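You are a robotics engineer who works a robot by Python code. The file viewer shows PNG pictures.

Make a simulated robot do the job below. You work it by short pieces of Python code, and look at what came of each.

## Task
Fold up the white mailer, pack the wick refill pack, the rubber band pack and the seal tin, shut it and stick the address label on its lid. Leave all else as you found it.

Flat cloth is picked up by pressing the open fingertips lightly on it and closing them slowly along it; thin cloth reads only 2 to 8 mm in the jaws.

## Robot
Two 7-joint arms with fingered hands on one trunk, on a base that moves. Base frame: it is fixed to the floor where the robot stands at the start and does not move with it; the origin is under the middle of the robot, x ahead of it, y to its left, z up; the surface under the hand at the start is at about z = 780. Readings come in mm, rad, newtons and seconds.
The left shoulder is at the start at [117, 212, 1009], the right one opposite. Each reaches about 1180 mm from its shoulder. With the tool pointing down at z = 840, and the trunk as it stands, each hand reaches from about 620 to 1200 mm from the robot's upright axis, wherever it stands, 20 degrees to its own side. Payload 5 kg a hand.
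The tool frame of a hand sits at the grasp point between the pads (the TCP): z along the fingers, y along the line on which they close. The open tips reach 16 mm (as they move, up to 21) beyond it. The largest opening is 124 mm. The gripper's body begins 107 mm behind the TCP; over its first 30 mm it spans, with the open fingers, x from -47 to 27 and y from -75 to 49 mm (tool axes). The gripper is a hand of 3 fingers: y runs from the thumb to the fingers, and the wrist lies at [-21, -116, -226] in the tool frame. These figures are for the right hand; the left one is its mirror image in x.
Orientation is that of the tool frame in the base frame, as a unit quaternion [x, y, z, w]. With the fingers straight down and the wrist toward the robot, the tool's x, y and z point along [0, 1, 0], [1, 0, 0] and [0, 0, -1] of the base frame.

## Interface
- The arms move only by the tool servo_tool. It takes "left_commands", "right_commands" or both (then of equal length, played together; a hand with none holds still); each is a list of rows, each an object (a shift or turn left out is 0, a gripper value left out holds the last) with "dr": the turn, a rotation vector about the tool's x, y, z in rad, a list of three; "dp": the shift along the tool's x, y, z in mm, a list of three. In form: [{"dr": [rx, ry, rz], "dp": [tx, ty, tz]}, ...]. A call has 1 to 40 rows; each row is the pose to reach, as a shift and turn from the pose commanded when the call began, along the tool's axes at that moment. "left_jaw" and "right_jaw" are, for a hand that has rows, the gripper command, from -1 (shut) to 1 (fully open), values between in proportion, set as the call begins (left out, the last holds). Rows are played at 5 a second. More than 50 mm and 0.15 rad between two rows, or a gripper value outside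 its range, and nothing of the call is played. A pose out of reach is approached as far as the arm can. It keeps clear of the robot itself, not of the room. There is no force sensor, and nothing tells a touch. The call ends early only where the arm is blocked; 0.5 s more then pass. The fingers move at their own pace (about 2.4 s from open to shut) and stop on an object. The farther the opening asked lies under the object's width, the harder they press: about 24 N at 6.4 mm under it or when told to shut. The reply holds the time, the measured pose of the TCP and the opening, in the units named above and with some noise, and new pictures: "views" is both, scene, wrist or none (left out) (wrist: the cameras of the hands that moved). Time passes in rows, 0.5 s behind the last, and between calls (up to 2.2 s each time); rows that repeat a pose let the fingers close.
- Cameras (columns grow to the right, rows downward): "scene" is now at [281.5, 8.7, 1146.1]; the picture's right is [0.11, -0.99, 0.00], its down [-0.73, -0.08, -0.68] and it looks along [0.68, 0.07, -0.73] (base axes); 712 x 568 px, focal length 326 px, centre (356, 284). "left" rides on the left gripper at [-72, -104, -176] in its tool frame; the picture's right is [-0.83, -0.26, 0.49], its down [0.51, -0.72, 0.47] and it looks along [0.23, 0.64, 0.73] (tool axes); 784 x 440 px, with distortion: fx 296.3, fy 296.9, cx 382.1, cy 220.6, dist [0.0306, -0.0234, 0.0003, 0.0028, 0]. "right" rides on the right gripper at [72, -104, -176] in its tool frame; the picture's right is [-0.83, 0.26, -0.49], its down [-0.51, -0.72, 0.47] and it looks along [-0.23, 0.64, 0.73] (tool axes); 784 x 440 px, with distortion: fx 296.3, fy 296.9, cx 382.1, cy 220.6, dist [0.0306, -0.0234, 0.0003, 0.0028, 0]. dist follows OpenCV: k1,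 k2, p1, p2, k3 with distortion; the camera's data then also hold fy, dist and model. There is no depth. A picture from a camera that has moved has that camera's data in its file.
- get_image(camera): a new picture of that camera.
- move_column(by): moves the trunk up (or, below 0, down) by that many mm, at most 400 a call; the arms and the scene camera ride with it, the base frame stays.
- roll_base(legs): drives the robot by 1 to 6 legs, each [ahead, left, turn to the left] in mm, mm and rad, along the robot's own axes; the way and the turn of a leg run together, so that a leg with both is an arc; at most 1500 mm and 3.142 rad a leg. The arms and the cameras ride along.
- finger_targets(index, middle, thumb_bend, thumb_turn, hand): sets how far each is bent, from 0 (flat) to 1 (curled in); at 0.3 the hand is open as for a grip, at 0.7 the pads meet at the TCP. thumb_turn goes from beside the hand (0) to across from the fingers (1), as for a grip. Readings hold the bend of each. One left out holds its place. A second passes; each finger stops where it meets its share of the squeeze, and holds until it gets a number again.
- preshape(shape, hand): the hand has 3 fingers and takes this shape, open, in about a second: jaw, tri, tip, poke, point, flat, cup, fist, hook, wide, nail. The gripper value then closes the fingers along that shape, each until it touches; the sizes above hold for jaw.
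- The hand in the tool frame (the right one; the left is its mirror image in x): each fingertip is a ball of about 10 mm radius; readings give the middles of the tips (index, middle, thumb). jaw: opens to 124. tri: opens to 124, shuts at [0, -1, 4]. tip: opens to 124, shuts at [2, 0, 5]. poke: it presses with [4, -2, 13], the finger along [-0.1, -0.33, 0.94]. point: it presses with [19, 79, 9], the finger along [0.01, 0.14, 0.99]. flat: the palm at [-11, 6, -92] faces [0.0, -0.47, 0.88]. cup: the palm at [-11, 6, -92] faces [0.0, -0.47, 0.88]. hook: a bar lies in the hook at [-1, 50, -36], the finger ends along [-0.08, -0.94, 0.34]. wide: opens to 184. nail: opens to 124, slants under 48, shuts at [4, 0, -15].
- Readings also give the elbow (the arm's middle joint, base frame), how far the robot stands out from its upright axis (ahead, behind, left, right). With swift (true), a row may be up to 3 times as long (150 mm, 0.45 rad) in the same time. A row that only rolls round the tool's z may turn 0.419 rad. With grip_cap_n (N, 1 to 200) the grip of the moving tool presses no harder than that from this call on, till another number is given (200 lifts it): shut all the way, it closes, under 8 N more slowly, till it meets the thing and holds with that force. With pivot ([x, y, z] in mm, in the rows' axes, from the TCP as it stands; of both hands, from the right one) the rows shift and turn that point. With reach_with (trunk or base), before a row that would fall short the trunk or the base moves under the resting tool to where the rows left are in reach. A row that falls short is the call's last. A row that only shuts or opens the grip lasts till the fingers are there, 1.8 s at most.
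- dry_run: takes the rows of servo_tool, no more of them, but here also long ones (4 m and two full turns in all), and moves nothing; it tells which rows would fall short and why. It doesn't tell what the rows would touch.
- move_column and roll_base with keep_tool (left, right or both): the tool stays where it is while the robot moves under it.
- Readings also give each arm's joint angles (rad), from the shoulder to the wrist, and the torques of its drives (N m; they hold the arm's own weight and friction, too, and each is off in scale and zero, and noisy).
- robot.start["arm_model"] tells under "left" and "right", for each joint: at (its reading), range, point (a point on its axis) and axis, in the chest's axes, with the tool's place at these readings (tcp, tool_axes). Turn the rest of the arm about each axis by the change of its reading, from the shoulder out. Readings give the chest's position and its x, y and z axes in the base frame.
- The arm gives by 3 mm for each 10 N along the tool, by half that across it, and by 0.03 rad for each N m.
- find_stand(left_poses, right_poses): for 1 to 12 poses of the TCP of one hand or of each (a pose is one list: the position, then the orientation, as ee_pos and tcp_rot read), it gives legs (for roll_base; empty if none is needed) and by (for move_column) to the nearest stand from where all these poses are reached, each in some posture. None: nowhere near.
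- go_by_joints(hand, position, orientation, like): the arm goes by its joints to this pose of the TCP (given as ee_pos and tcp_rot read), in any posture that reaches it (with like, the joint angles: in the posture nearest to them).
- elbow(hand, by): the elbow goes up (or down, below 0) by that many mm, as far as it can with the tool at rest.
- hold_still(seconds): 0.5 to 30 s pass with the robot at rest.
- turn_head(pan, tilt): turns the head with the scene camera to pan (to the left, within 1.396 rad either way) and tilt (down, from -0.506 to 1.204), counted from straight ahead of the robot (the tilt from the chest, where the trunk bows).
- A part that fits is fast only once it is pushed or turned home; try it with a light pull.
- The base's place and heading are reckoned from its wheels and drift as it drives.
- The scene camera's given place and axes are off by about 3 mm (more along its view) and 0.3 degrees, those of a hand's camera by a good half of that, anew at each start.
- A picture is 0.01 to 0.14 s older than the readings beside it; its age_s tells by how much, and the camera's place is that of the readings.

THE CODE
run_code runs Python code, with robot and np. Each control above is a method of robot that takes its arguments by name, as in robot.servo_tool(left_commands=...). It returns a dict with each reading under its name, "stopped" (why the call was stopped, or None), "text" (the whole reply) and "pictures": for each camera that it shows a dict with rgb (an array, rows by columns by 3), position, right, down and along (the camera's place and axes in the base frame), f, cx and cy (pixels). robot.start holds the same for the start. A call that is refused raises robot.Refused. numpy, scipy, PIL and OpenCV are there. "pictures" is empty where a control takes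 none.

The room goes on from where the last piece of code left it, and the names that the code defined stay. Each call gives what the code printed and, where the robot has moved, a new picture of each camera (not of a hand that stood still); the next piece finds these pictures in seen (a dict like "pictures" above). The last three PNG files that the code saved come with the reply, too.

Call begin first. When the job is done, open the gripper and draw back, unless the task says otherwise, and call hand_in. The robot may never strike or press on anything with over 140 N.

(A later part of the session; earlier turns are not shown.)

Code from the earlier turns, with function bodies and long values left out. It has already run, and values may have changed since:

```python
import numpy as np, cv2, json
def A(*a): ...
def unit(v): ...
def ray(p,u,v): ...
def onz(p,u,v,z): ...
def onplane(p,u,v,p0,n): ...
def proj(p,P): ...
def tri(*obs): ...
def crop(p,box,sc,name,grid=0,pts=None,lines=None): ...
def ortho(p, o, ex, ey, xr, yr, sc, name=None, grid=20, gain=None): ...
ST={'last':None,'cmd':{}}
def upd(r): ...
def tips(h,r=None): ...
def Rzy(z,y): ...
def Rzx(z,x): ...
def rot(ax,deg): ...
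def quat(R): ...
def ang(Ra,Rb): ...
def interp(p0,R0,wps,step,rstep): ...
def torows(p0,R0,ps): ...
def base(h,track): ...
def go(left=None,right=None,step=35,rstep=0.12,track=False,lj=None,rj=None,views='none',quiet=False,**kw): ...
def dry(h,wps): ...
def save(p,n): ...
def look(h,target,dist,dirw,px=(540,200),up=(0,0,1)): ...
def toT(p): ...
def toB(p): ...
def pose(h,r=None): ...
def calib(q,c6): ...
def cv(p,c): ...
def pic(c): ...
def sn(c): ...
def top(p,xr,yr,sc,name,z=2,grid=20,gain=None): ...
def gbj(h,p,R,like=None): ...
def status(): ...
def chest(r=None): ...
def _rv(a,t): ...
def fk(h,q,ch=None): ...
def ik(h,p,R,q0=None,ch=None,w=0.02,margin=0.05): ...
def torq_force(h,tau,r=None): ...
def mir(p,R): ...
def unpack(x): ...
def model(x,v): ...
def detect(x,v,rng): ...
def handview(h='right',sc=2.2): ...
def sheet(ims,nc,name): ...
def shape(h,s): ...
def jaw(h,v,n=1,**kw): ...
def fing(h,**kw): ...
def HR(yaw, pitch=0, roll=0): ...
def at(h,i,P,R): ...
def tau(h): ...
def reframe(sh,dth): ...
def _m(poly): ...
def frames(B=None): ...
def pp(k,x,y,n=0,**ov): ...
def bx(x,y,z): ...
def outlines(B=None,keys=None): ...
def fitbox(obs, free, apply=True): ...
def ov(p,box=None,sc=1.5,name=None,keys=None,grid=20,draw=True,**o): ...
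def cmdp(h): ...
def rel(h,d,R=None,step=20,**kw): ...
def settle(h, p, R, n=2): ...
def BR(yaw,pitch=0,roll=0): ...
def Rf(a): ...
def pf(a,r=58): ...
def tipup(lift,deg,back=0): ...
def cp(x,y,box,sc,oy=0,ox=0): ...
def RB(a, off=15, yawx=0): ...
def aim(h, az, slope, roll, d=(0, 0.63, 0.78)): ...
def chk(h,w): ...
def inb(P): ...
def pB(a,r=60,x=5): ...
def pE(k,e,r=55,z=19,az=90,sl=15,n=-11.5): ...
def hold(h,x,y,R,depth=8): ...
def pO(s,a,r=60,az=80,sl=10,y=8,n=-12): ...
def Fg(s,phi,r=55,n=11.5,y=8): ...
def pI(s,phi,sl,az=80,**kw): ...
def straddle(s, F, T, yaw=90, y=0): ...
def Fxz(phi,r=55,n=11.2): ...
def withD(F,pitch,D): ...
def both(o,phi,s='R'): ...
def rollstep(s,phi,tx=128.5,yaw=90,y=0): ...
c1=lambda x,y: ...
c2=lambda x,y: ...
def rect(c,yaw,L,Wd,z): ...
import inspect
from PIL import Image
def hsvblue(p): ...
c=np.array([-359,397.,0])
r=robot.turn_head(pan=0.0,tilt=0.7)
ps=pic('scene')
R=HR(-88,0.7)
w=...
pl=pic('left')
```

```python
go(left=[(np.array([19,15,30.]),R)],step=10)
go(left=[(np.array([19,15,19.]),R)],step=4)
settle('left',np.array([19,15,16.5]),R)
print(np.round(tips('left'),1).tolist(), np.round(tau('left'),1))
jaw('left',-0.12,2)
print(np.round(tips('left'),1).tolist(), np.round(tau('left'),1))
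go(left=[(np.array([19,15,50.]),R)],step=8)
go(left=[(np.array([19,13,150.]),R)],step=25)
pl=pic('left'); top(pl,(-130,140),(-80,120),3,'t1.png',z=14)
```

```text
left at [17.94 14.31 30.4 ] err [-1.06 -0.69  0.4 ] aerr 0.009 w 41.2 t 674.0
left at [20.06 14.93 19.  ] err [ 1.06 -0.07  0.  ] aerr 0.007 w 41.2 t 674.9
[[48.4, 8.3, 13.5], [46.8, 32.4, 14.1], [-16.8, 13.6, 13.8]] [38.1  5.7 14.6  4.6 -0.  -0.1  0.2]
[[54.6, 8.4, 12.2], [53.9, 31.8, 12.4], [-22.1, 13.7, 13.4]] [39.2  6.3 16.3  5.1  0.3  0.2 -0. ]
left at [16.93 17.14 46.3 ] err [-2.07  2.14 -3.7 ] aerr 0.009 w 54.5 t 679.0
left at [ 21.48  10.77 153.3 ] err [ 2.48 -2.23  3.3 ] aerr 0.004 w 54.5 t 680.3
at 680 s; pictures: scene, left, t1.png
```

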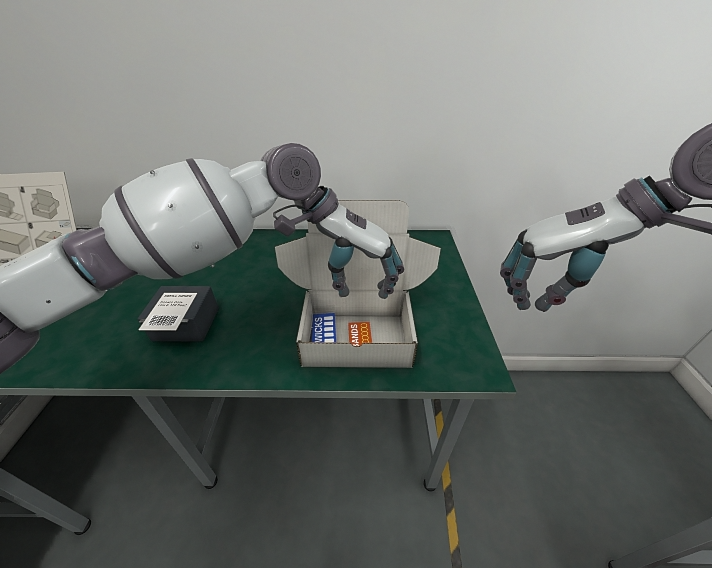

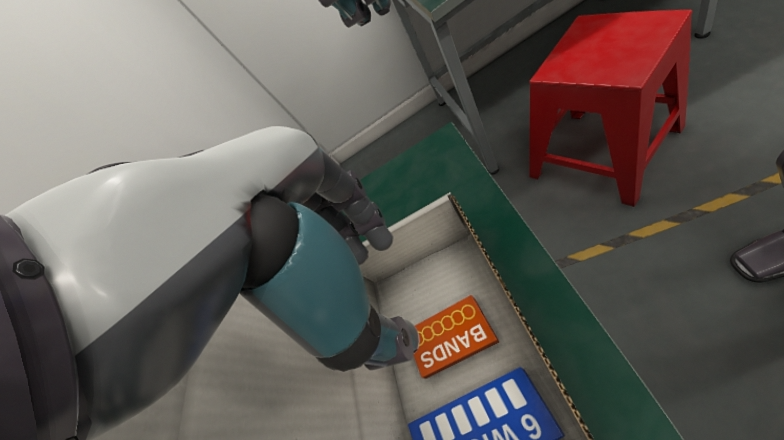

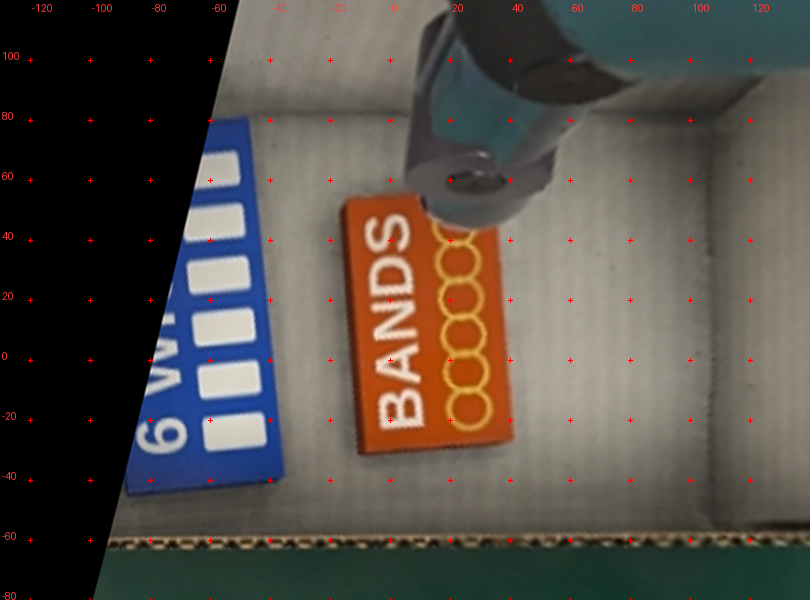

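```python
go(left=[(np.array([-60,-10,180.]),R),(np.array([-200,-40,190.]),HR(-60,0.7))],step=30,lj=0.3)
r=robot.turn_head(pan=1.25,tilt=0.5); upd(r)
ps=pic('scene'); Image.fromarray(ps['rgb']).resize((1424,1136),Image.LANCZOS).save('s102.png')
for yaw in [10,25,40]:
    print(yaw, chk('left',[(np.array([-400,-40,190.]),HR(-25,0.7)),(np.array([-650,-40,170.]),HR(0,0.7)),(np.array([-850,-30,120.]),HR(yaw,0.7)),(np.array([-850,-30,15.]),HR(yaw,0.7))]))
```

```text
left at [-200.7   -37.49  187.8 ] err [-0.7   2.51 -2.2 ] aerr 0.002 w 82.0 t 682.5
[ 1.66  1.43 -1.09  2.01  1.45 -0.99  0.14] e 0.0 0.0 elb [-671. -532.  386.] wr [-469. -138.  414.] cam [-380. -167.  365.] tips [[-372.0, 2.0, 186.0], [-394.0, 12.0, 186.0], [-422.0, -86.0, 186.0]]
[ 1.62  1.59 -1.14  1.7   1.49 -0.87  0.13] e 0.0 0.0 elb [-680. -601.  415.] wr [-671. -159.  394.] cam [-578. -146.  345.] tips [[-642.0, 10.0, 166.0], [-666.0, 10.0, 166.0], [-650.0, -91.0, 166.0]]
[ 1.58  1.48 -1.14  1.17  1.69 -0.82 -0.21] e 0.0 0.0 elb [-675. -555.  388.] wr [-850. -150.  344.] cam [-761. -122.  295.] tips [[-851.0, 21.0, 116.0], [-875.0, 16.0, 116.0], [-841.0, -80.0, 116.0]]
[ 1.45  1.42 -1.19  1.1   1.79 -0.65 -0.29] e 0.0 0.0 elb [-670. -537.  359.] wr [-850. -150.  239.] cam [-761. -122.  190.] tips [[-851.0, 21.0, 11.0], [-875.0, 16.0, 11.0], [-841.0, -80.0, 11.0]]
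every row is in reach
10 None
[ 1.66  1.43 -1.09  2.01  1.45 -0.99  0.14] e 0.0 0.0 elb [-671. -532.  386.] wr [-469. -138.  414.] cam [-380. -167.  365.] tips [[-372.0, 2.0, 186.0], [-394.0, 12.0, 186.0], [-422.0, -86.0, 186.0]]
[ 1.62  1.59 -1.14  1.7   1.49 -0.87  0.13] e 0.0 0.0 elb [-680. -601.  415.] wr [-671. -159.  394.] cam [-578. -146.  345.] tips [[-642.0, 10.0, 166.0], [-666.0, 10.0, 166.0], [-650.0, -91.0, 166.0]]
[ 1.59  1.5  -1.17  1.27  1.41 -0.82  0.26] e 0.0 0.0 elb [-676. -563.  392.] wr [-819. -146.  344.] cam [-740.  -96.  295.] tips [[-864.0, 19.0, 116.0], [-886.0, 8.0, 116.0], [-829.0, -76.0, 116.0]]
[ 1.48  1.44 -1.24  1.2   1.43 -0.63  0.27] e 0.0 0.0 elb [-672. -544.  366.] wr [-819. -146.  239.] cam [-740.  -96.  190.] tips [[-864.0, 19.0, 11.0], [-886.0, 8.0, 11.0], [-829.0, -76.0, 11.0]]
every row is in reach
25 None
[ 1.66  1.43 -1.09  2.01  1.45 -0.99  0.14] e 0.0 0.0 elb [-671. -532.  386.] wr [-469. -138.  414.] cam [-380. -167.  365.] tips [[-372.0, 2.0, 186.0], [-394.0, 12.0, 186.0], [-422.0, -86.0, 186.0]]
[ 1.62  1.59 -1.14  1.7   1.49 -0.87  0.13] e 0.0 0.0 elb [-680. -601.  415.] wr [-671. -159.  394.] cam [-578. -146.  345.] tips [[-642.0, 10.0, 166.0], [-666.0, 10.0, 166.0], [-650.0, -91.0, 166.0]]
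[ 1.6   1.49 -1.17  1.33  1.17 -0.91  0.67] e 0.0 0.0 elb [-676. -560.  391.] wr [-790. -134.  344.] cam [-727.  -65.  295.] tips [[-876.0, 14.0, 116.0], [-895.0, -2.0, 116.0], [-817.0, -69.0, 116.0]]
[ 1.48  1.44 -1.24  1.26  1.13 -0.74  0.75] e 0.0 0.0 elb [-671. -542.  366.] wr [-790. -134.  239.] cam [-727.  -65.  190.] tips [[-876.0, 14.0, 11.0], [-895.0, -2.0, 11.0], [-817.0, -69.0, 11.0]]
every row is in reach
40 None
at 684 s; pictures: scene, left, s102.png
```

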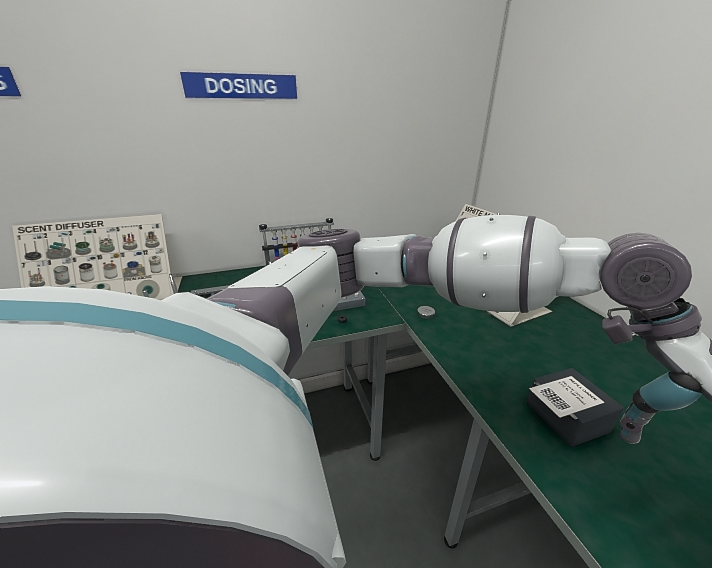

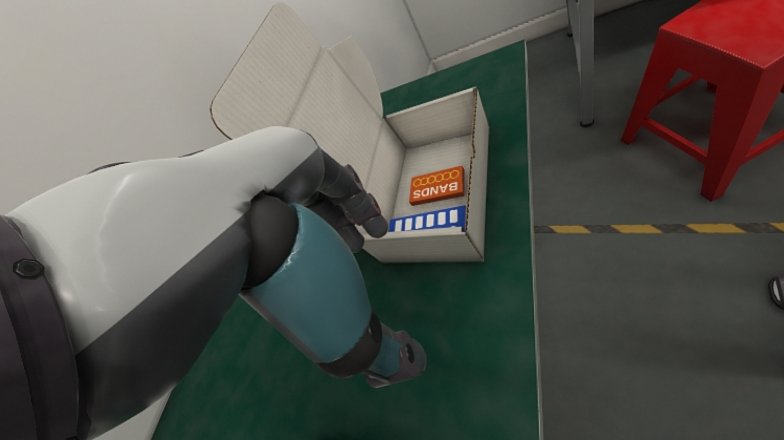

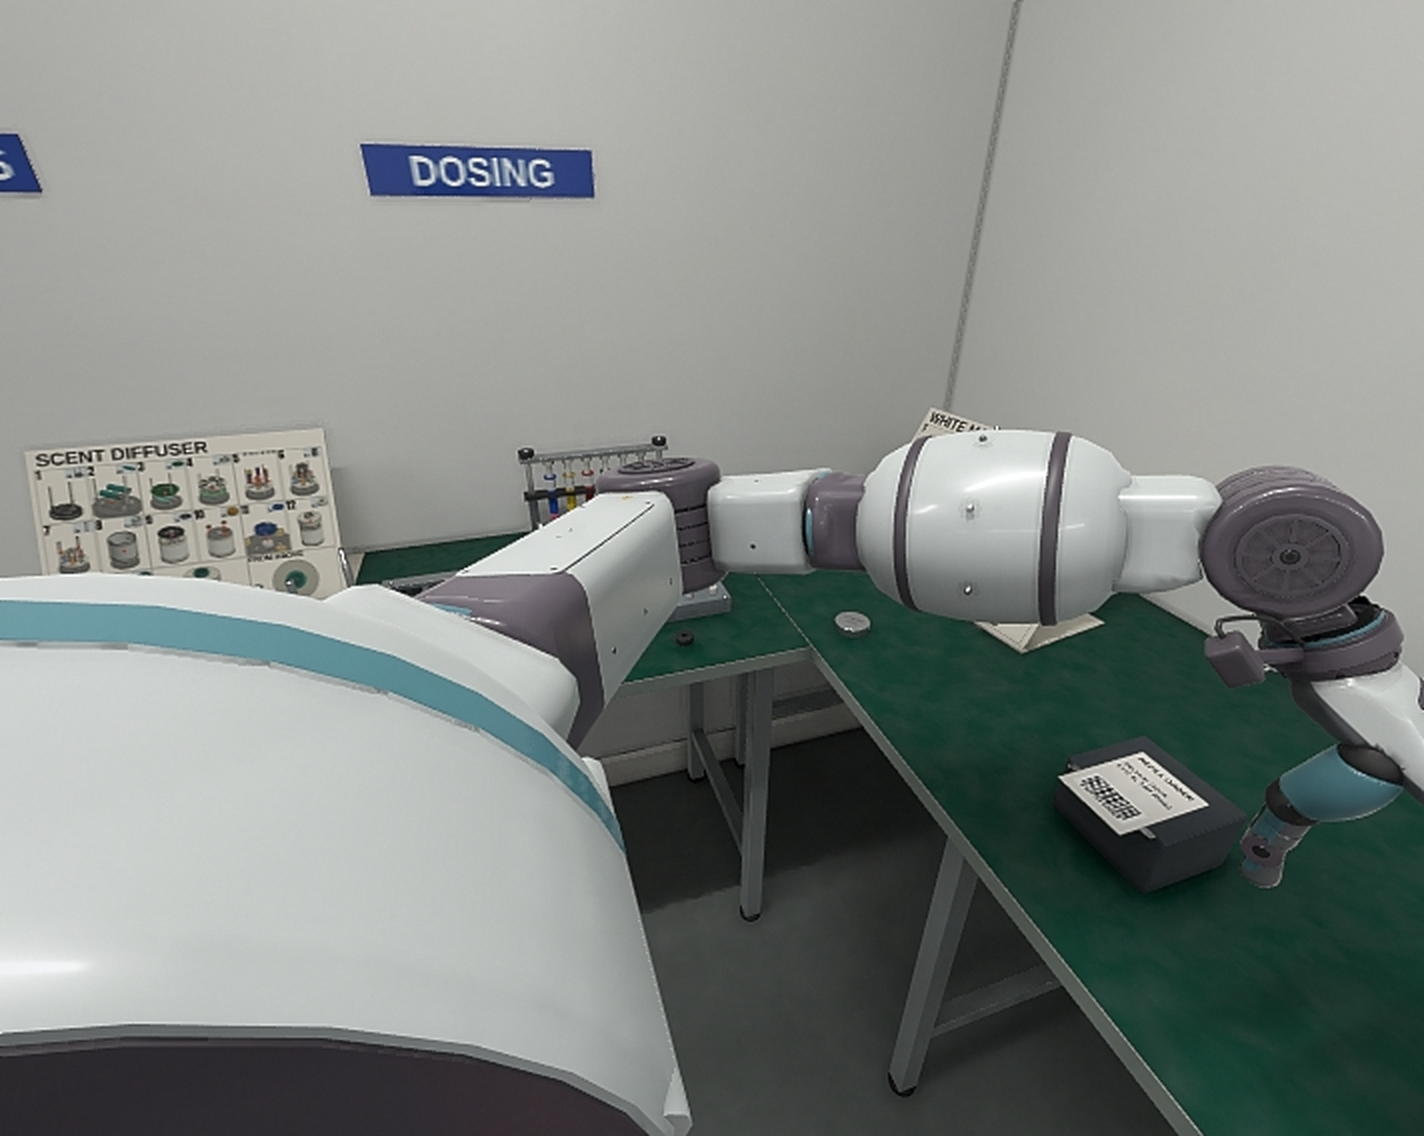

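```python
R=HR(25,0.7)
go(left=[(np.array([-400,-40,190.]),HR(-25,0.7)),(np.array([-650,-50,170.]),HR(5,0.7)),(np.array([-860,-70,130.]),R)],step=35)
settle('left',np.array([-865,-80,100.]),R)
r=robot.turn_head(pan=0.85,tilt=0.55); upd(r)
ps=pic('scene'); pl=pic('left')
top(ps,(-930,-770),(-110,50),5,'t0.png',z=10)
top(pl,(-930,-770),(-110,50),5,'t1.png',z=10)
```

```text
left at [-859.9   -73.07  130.2 ] err [ 0.1  -3.07  0.2 ] aerr 0.003 w 82.0 t 689.1
at 692 s; pictures: scene, left, t0.png, t1.png
```

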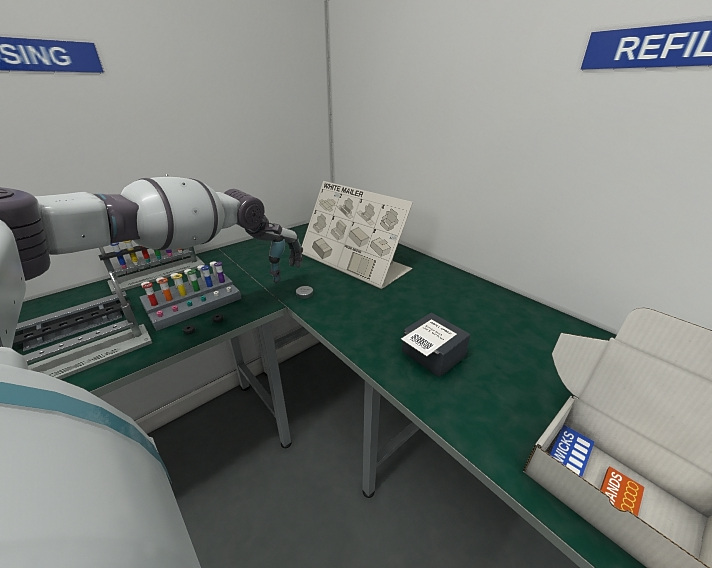

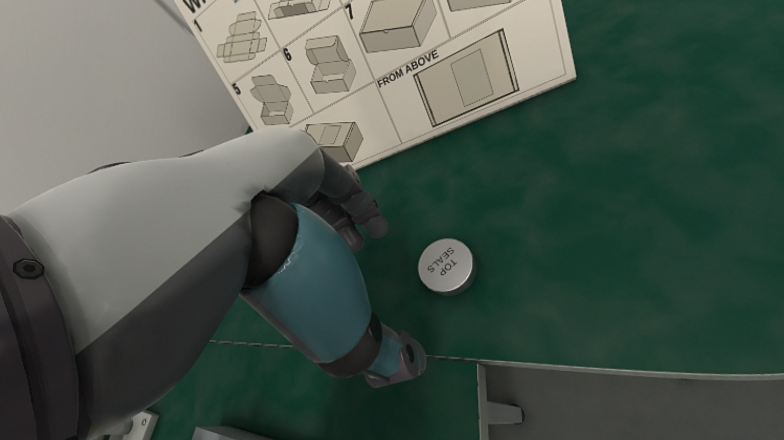

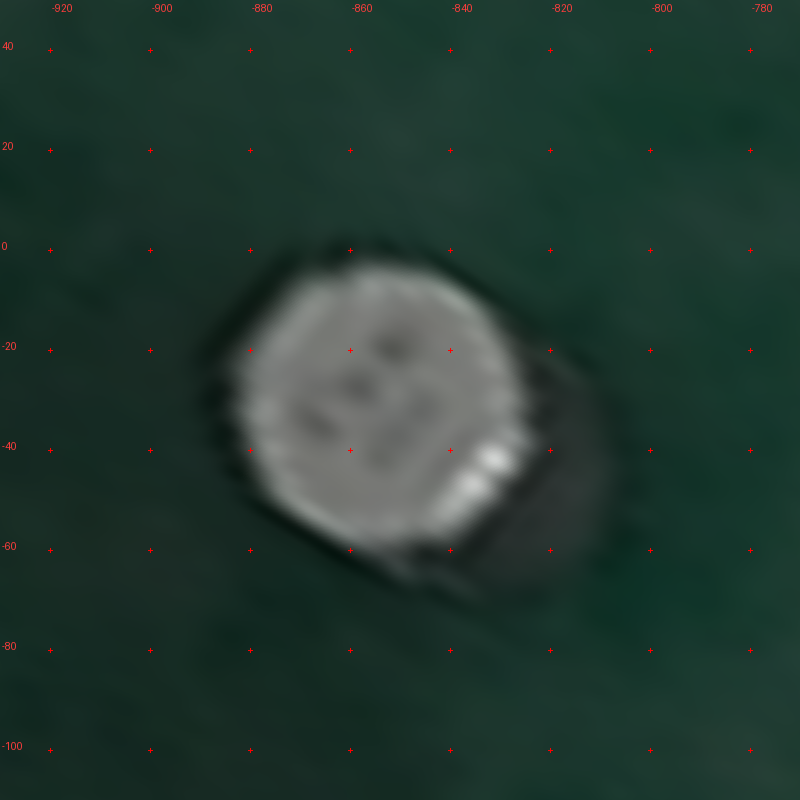

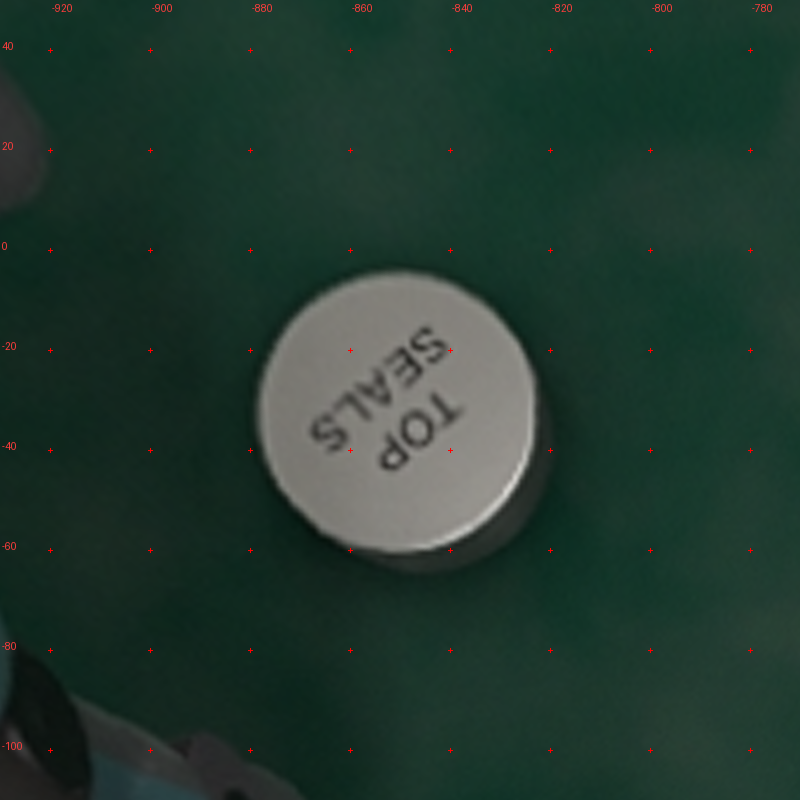

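```python
crop(pl,(200,0,600,170),4,'card.png')
c=np.array([-848,-32.,0])
go(left=[(c+[0,0,60],R)],step=20)
settle('left',c+[0,0,40],R)
go(left=[(c+[0,0,19],R)],step=6)
settle('left',c+[0,0,14.5],R)
print(np.round(tips('left'),1).tolist(), np.round(tau('left'),1))
pl=pic('left'); top(pl,(-930,-770),(-110,50),5,'t1.png',z=12)
```

```text
left at [-847.34  -31.57   59.4 ] err [ 0.66  0.43 -0.6 ] aerr 0.008 w 82.0 t 693.7
left at [-847.01  -32.41   17.4 ] err [ 0.99 -0.41 -1.6 ] aerr 0.008 w 82.0 t 696.3
[[-861.0, 15.9, 9.8], [-882.7, 5.6, 10.2], [-826.0, -79.5, 10.4]] [22.8 33.1 18.2  0.  -0.1  1.   0.3]
at 697 s; pictures: scene, left, card.png, t1.png
```

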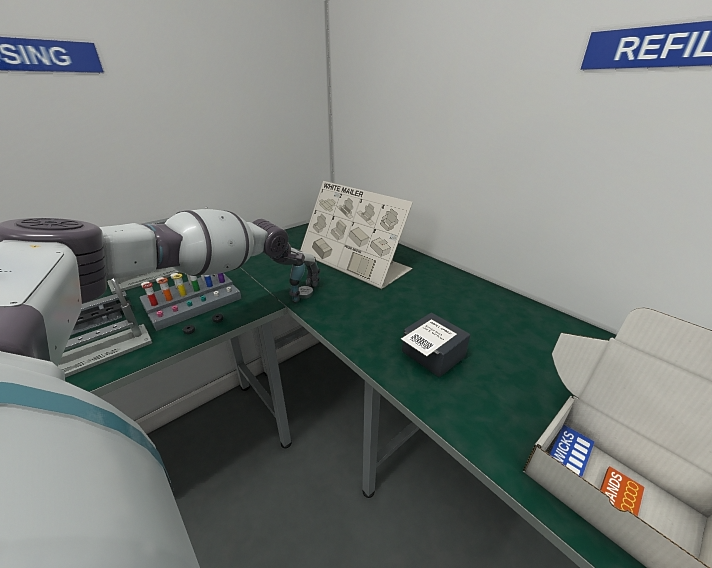

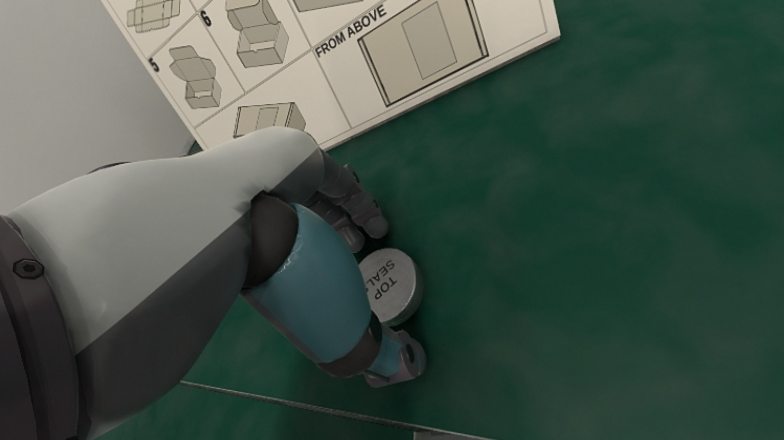

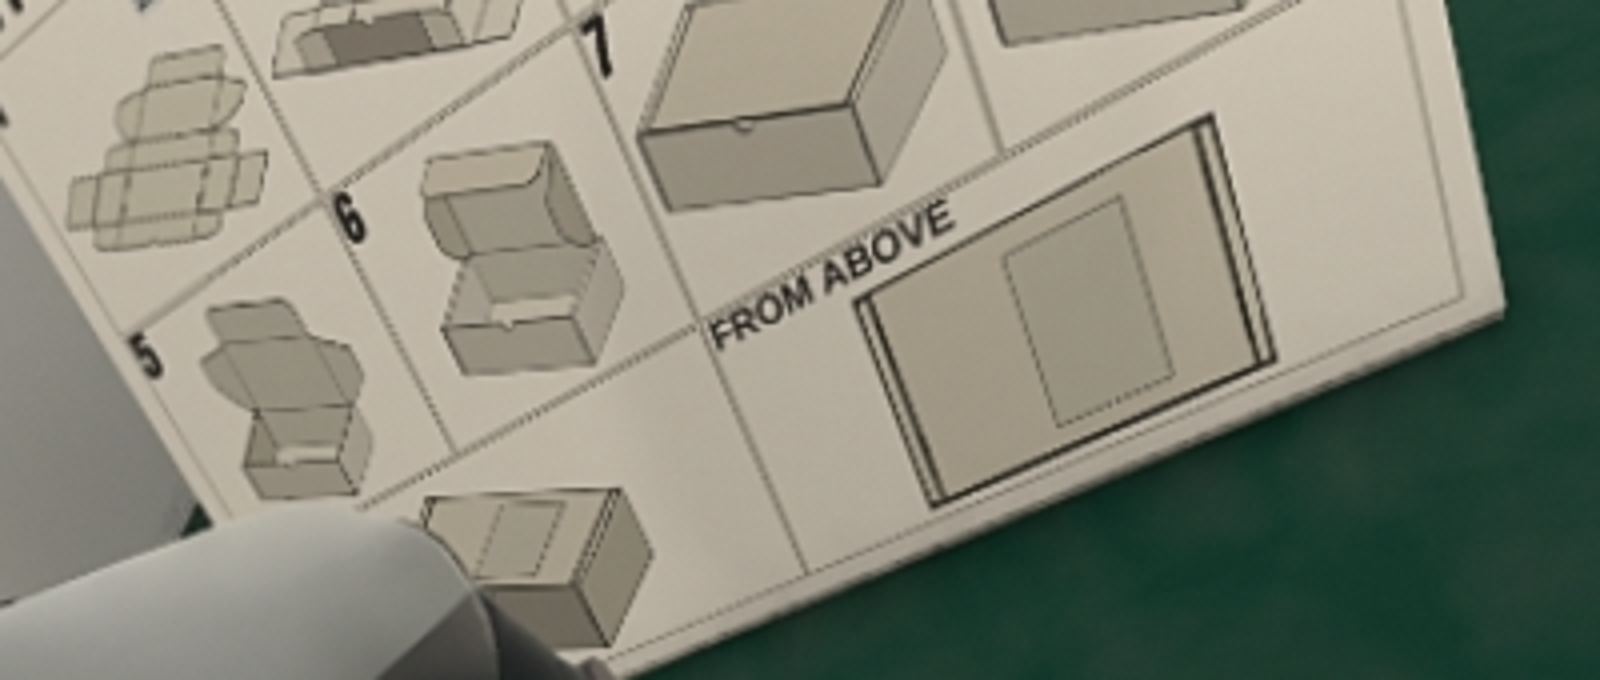

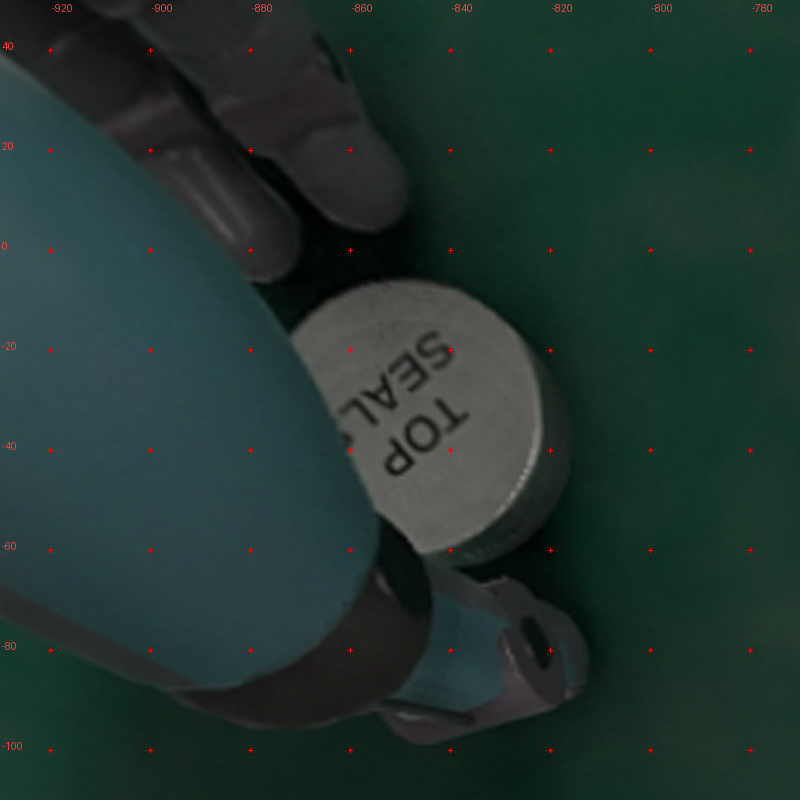

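```python
pcard=pl
jaw('left',-1,2,grip_cap_n=12)
print(np.round(tips('left'),1).tolist(), np.round(tau('left'),1))
go(left=[(c+[0,0,45],R)],step=6)
print(np.round(tips('left'),1).tolist())
pl=pic('left'); top(pl,(-930,-770),(-110,50),5,'t1.png',z=42)
```

```text
[[-851.3, -2.8, 9.9], [-873.1, -13.4, 9.5], [-831.8, -66.8, 10.6]] [22.7 34.3 18.1 -0.2  0.1  1.1  0.3]
left at [-848.07  -32.18   45.1 ] err [-0.07 -0.18  0.1 ] aerr 0.009 w 44.0 t 701.3
[[-852.4, -2.1, 41.1], [-874.1, -12.9, 40.6], [-832.3, -65.9, 40.8]]
at 701 s; pictures: scene, left, t1.png
```

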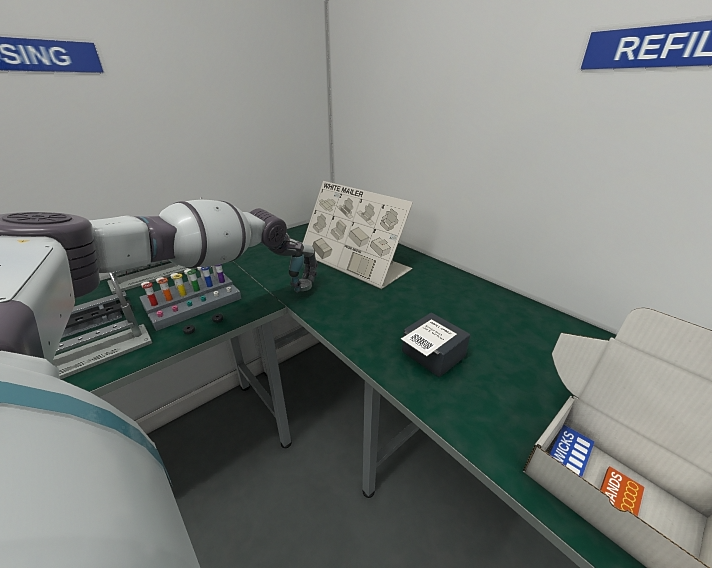

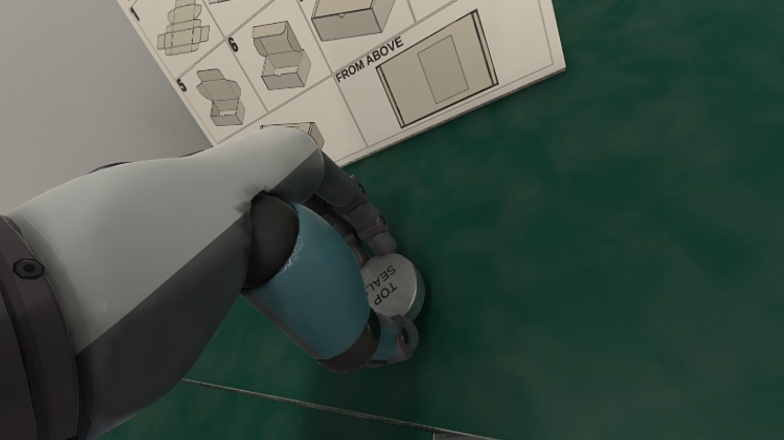

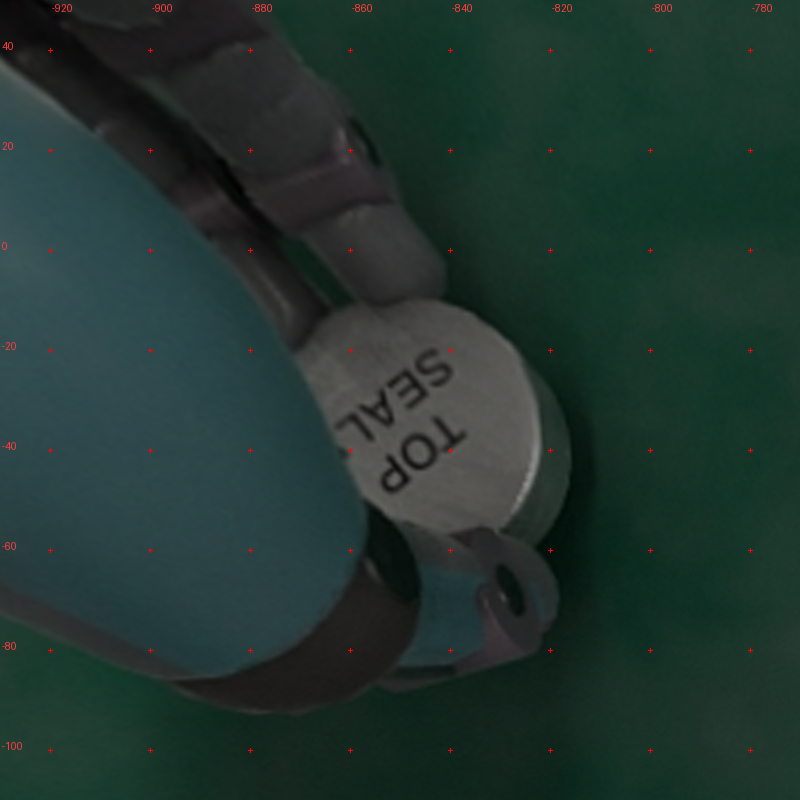

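```python
go(left=[(c+[0,0,120],R),(np.array([-850,-20,190.]),HR(15,0.7))],step=22)
settle('left',np.array([-850,-20,190.]),HR(15,0.7),1)
pcard=pic('left')
crop(pcard,(130,0,600,260),3.4,'card.png')
for yaw in [0,-15,-30]:
    print(yaw); chk('left',[(np.array([-400,-40,190.]),HR(-25,0.7)),(np.array([-100,-20,180.]),HR(-25,0.7)),(np.array([76,20,160.]),HR(yaw,0.7)),(np.array([76,20,16.]),HR(yaw,0.7))])
```

```text
left at [-849.79  -18.56  189.9 ] err [ 0.21  1.44 -0.1 ] aerr 0.008 w 43.2 t 703.4
0
[ 1.61  1.43 -1.02  2.01  1.45 -1.    0.14] e 0.0 0.0 elb [-670. -532.  380.] wr [-469. -138.  414.] cam [-380. -167.  365.] tips [[-380.0, -17.0, 186.0], [-402.0, -8.0, 185.0], [-416.0, -75.0, 186.0]]
[ 1.71  0.88 -1.12  2.14  1.   -1.33  0.74] e 0.0 0.0 elb [-552. -316.  300.] wr [-169. -118.  404.] cam [ -80. -147.  355.] tips [[-80.0, 3.0, 176.0], [-102.0, 12.0, 175.0], [-116.0, -55.0, 176.0]]
[ 1.76  0.41 -1.24  1.93  0.68 -1.7   1.29] e 0.0 0.0 elb [-363. -194.  271.] wr [ 55. -99. 384.] cam [148. -86. 335.] tips [[85.0, 49.0, 156.0], [61.0, 48.0, 155.0], [77.0, -19.0, 156.0]]
[ 1.61  0.43 -1.36  1.86  0.5  -1.53  1.33] e 0.0 0.0 elb [-369. -224.  205.] wr [ 55. -99. 240.] cam [148. -86. 191.] tips [[85.0, 49.0, 12.0], [61.0, 48.0, 11.0], [77.0, -19.0, 12.0]]
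every row is in reach
-15
[ 1.61  1.43 -1.02  2.01  1.45 -1.    0.14] e 0.0 0.0 elb [-670. -532.  380.] wr [-469. -138.  414.] cam [-380. -167.  365.] tips [[-380.0, -17.0, 186.0], [-402.0, -8.0, 185.0], [-416.0, -75.0, 186.0]]
[ 1.71  0.88 -1.12  2.14  1.   -1.33  0.74] e 0.0 0.0 elb [-552. -316.  300.] wr [-169. -118.  404.] cam [ -80. -147.  355.] tips [[-80.0, 3.0, 176.0], [-102.0, 12.0, 175.0], [-116.0, -55.0, 176.0]]
[ 1.76  0.47 -1.23  1.94  0.76 -1.53  1.05] e 0.0 0.0 elb [-389. -204.  274.] wr [ 25. -89. 384.] cam [ 118. -101.  335.] tips [[92.0, 46.0, 156.0], [69.0, 51.0, 155.0], [67.0, -17.0, 156.0]]
[ 1.6   0.48 -1.34  1.87  0.57 -1.35  1.08] e 0.0 0.0 elb [-393. -234.  206.] wr [ 25. -89. 240.] cam [ 118. -101.  191.] tips [[92.0, 46.0, 12.0], [69.0, 51.0, 11.0], [67.0, -17.0, 12.0]]
every row is in reach
-30
[ 1.61  1.43 -1.02  2.01  1.45 -1.    0.14] e 0.0 0.0 elb [-670. -532.  380.] wr [-469. -138.  414.] cam [-380. -167.  365.] tips [[-380.0, -17.0, 186.0], [-402.0, -8.0, 185.0], [-416.0, -75.0, 186.0]]
[ 1.71  0.88 -1.12  2.14  1.   -1.33  0.74] e 0.0 0.0 elb [-552. -316.  300.] wr [-169. -118.  404.] cam [ -80. -147.  355.] tips [[-80.0, 3.0, 176.0], [-102.0, 12.0, 175.0], [-116.0, -55.0, 176.0]]
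[ 1.76  0.51 -1.22  1.92  0.88 -1.36  0.79] e 0.0 0.0 elb [-408. -212.  278.] wr [ -2. -72. 384.] cam [  85. -108.  335.] tips [[98.0, 41.0, 156.0], [77.0, 52.0, 155.0], [57.0, -14.0, 156.0]]
[ 1.6   0.52 -1.32  1.86  0.7  -1.19  0.79] e 0.0 0.0 elb [-410. -242.  209.] wr [ -2. -72. 240.] cam [  85. -108.  191.] tips [[98.0, 41.0, 12.0], [77.0, 52.0, 11.0], [57.0, -14.0, 12.0]]
every row is in reach
at 704 s; pictures: scene, left, card.png
```

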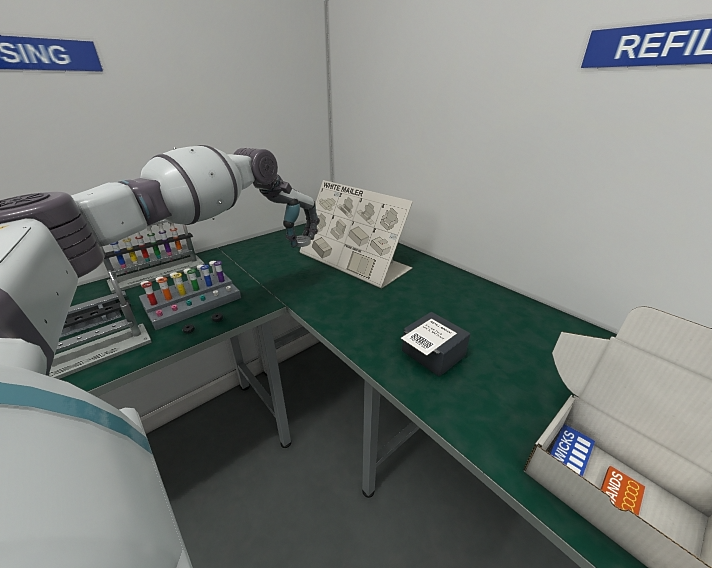

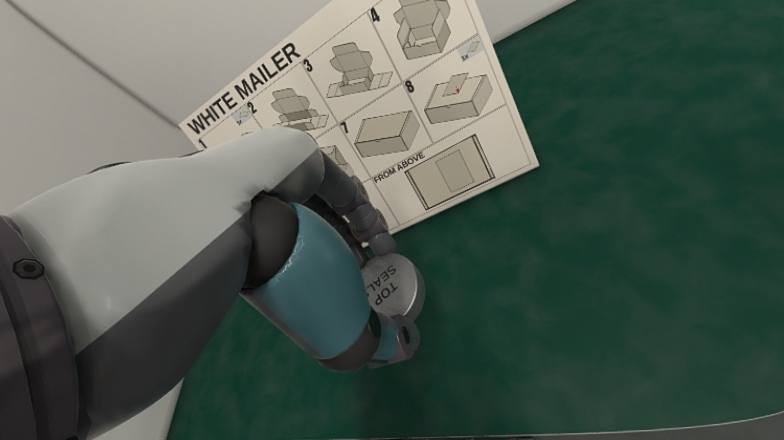

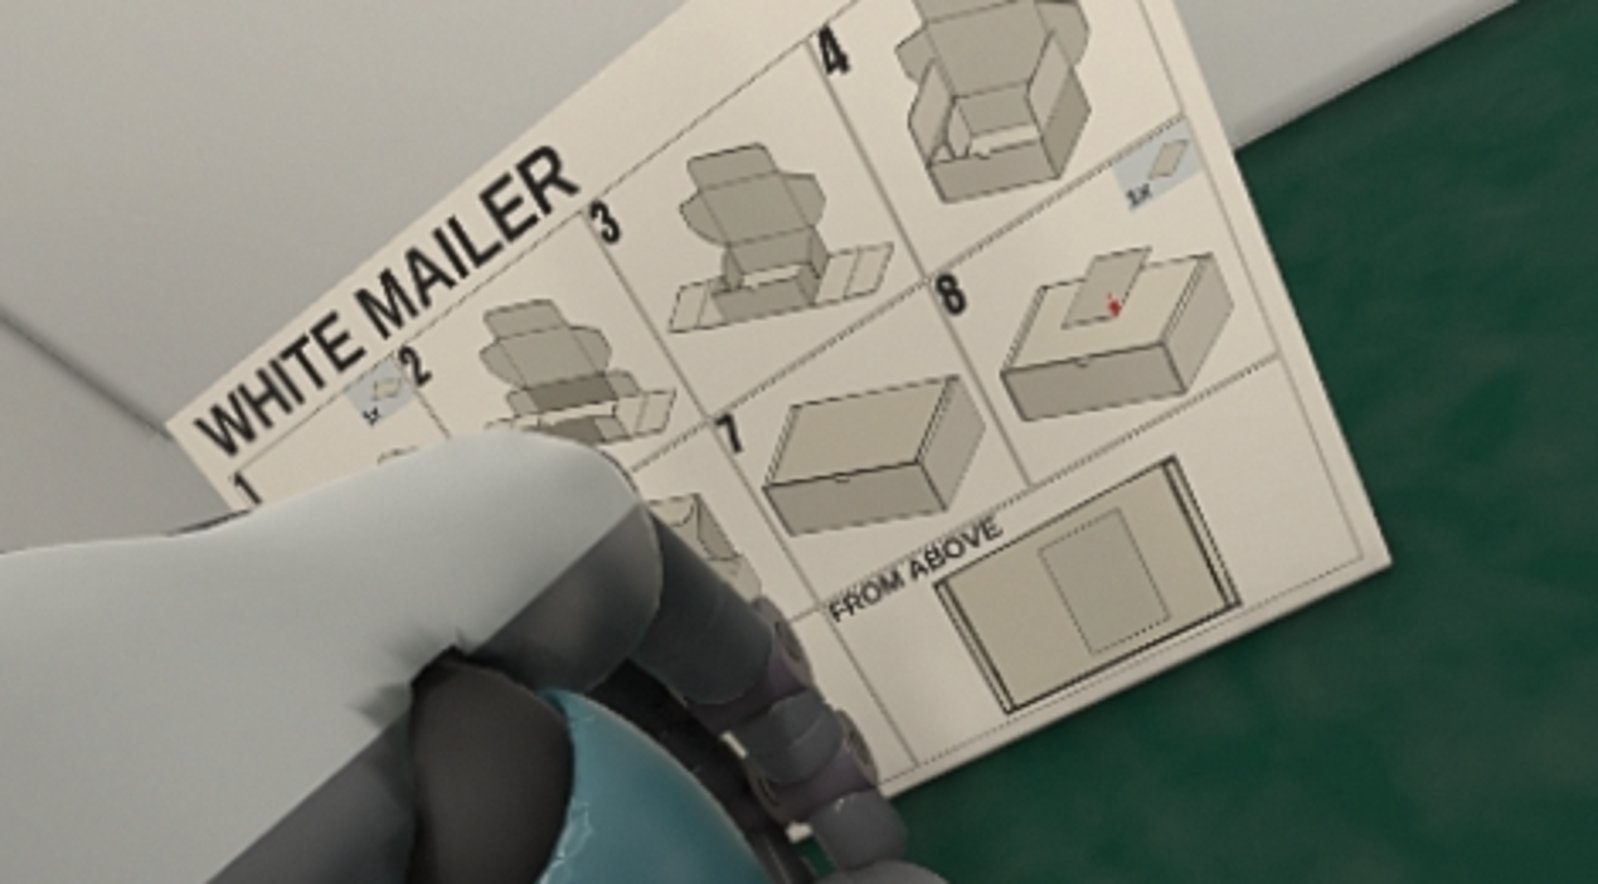

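```python
go(left=[(np.array([-650,-40,180.]),HR(0,0.7)),(np.array([-400,-40,190.]),HR(-25,0.7)),(np.array([-150,-30,180.]),HR(-70,0.7)),(np.array([10,0,160.]),HR(-90,0.7))],step=32)
r=robot.turn_head(pan=0.0,tilt=0.7); upd(r)
import types
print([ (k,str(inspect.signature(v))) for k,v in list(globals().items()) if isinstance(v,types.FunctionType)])
status()
```

```text
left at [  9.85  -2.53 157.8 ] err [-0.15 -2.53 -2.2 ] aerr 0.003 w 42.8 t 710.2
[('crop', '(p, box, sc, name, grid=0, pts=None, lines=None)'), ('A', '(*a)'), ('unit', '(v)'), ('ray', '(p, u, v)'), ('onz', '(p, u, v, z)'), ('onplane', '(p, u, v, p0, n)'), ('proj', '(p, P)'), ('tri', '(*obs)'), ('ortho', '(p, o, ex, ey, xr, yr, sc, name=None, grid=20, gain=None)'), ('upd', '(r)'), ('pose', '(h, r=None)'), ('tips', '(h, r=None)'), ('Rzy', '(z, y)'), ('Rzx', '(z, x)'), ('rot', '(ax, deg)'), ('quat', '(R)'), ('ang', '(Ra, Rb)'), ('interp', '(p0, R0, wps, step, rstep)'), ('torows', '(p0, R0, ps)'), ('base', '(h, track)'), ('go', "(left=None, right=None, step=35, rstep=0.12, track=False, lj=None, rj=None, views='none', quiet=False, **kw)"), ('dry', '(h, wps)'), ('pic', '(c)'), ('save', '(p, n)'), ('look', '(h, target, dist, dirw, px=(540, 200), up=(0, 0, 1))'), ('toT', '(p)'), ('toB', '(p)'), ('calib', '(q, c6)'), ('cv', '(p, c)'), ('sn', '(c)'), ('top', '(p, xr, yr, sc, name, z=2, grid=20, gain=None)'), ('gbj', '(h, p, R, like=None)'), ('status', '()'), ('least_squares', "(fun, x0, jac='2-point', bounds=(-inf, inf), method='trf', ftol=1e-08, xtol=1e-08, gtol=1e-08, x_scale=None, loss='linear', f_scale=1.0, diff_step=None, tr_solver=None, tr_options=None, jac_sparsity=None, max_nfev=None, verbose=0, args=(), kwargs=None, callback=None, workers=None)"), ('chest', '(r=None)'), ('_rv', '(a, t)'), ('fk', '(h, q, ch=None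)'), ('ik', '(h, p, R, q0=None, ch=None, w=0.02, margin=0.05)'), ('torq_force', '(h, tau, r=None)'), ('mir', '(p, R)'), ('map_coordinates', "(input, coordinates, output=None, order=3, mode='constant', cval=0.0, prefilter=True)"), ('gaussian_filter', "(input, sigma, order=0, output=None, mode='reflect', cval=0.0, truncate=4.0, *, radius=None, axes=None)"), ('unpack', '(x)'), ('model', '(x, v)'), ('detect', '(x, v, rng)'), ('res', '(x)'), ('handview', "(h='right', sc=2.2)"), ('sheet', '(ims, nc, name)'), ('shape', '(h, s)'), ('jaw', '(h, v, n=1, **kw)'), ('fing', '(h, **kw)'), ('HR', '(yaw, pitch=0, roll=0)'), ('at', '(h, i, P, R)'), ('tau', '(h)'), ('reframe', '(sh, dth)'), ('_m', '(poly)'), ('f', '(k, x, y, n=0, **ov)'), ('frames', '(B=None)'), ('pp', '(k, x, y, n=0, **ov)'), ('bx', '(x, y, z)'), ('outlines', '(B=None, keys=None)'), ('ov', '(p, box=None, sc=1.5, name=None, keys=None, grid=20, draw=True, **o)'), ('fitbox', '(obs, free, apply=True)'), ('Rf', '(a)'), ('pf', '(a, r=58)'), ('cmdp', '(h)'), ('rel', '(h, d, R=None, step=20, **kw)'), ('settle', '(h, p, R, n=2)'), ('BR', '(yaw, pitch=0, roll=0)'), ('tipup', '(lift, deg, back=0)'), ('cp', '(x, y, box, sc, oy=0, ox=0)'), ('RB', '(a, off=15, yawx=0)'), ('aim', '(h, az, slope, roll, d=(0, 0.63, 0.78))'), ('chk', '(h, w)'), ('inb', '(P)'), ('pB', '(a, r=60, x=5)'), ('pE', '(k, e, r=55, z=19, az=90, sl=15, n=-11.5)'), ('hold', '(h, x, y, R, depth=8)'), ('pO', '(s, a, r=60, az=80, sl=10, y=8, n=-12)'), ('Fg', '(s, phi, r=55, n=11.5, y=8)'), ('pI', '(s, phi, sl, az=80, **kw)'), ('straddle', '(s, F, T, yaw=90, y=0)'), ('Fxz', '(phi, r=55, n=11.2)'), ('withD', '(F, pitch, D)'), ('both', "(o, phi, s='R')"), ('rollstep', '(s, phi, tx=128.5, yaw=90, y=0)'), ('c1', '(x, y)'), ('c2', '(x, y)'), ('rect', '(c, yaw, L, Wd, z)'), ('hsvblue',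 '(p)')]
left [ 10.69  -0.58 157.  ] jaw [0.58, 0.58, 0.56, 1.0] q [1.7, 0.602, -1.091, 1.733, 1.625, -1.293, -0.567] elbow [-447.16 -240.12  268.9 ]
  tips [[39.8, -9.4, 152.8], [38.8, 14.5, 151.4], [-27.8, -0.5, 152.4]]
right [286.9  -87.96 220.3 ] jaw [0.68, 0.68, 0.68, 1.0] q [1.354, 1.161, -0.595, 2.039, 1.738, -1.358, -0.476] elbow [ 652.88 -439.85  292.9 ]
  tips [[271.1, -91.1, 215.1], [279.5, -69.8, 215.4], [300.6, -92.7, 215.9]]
at 712 s; pictures: scene, left
```

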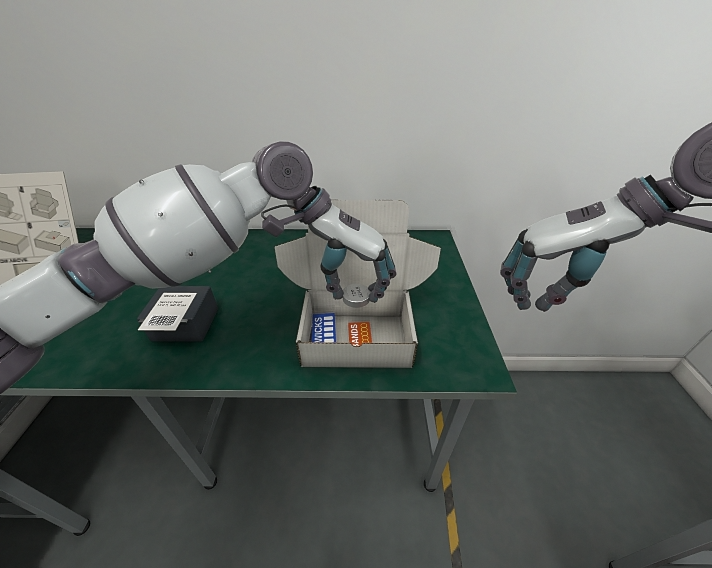

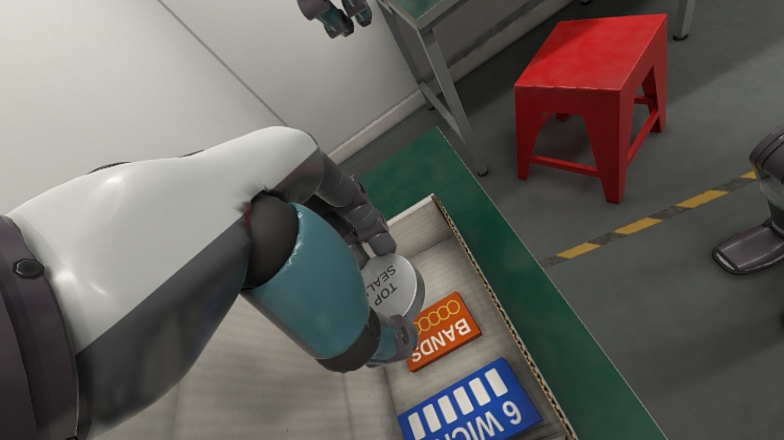

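```python
ps=pic('scene')
P=pose('left')[0]
ortho(ps,P,A(1,0,0),A(0,0,1),(-160,100),(-30,260),3.5,'prof.png',grid=20)
```

```text
at 712 s; pictures: prof.png
```

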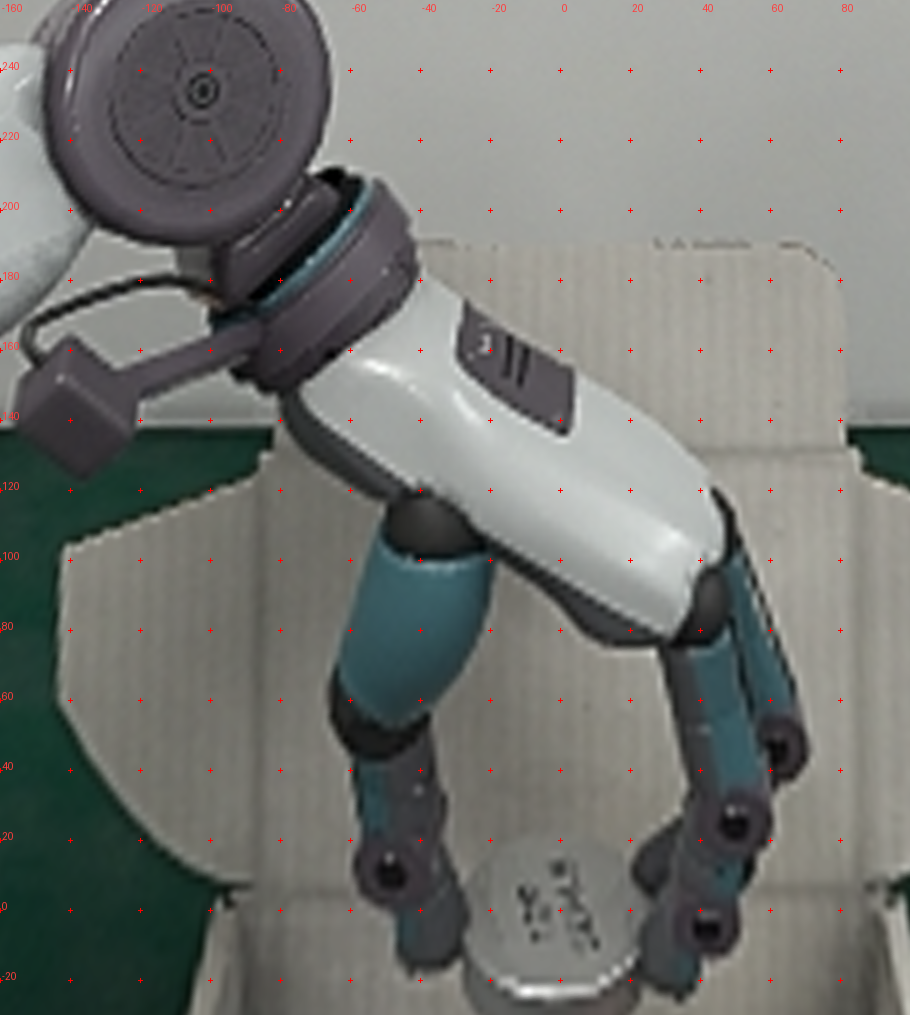

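```python
R=HR(-8,0.7)
go(left=[(np.array([40,-10,165.]),HR(-45,0.7)),(np.array([78,5,160.]),R)],right=[(np.array([330,70,170.]),BR(85))],step=25)
settle('left',np.array([78,15,130.]),R,1)
go(left=[(np.array([78,15,70.]),R)],step=10)
settle('left',np.array([78,15,60.]),R,1)
pr=pic('right'); pl=pic('left'); ps=pic('scene')
ov(pr,(150,0,470,260),3.5,'a.png',keys=['F','B','lid','base'] if False else None)
top(pl,(-30,150),(-80,120),4,'t1.png',z=58)
```

```text
left at [ 78.42   3.76 161.  ] err [ 0.42 -1.24  1.  ] aerr 0.007 w 43.2 t 714.8
right at [330.95  68.29 171.3 ] err [ 0.95 -1.71  1.3 ] aerr 0.007 w 6.4 t 714.8
left at [79.09 15.96 70.9 ] err [1.09 0.96 0.9 ] aerr 0.005 w 43.2 t 717.6
at 718 s; pictures: scene, right, left, a.png, t1.png
```

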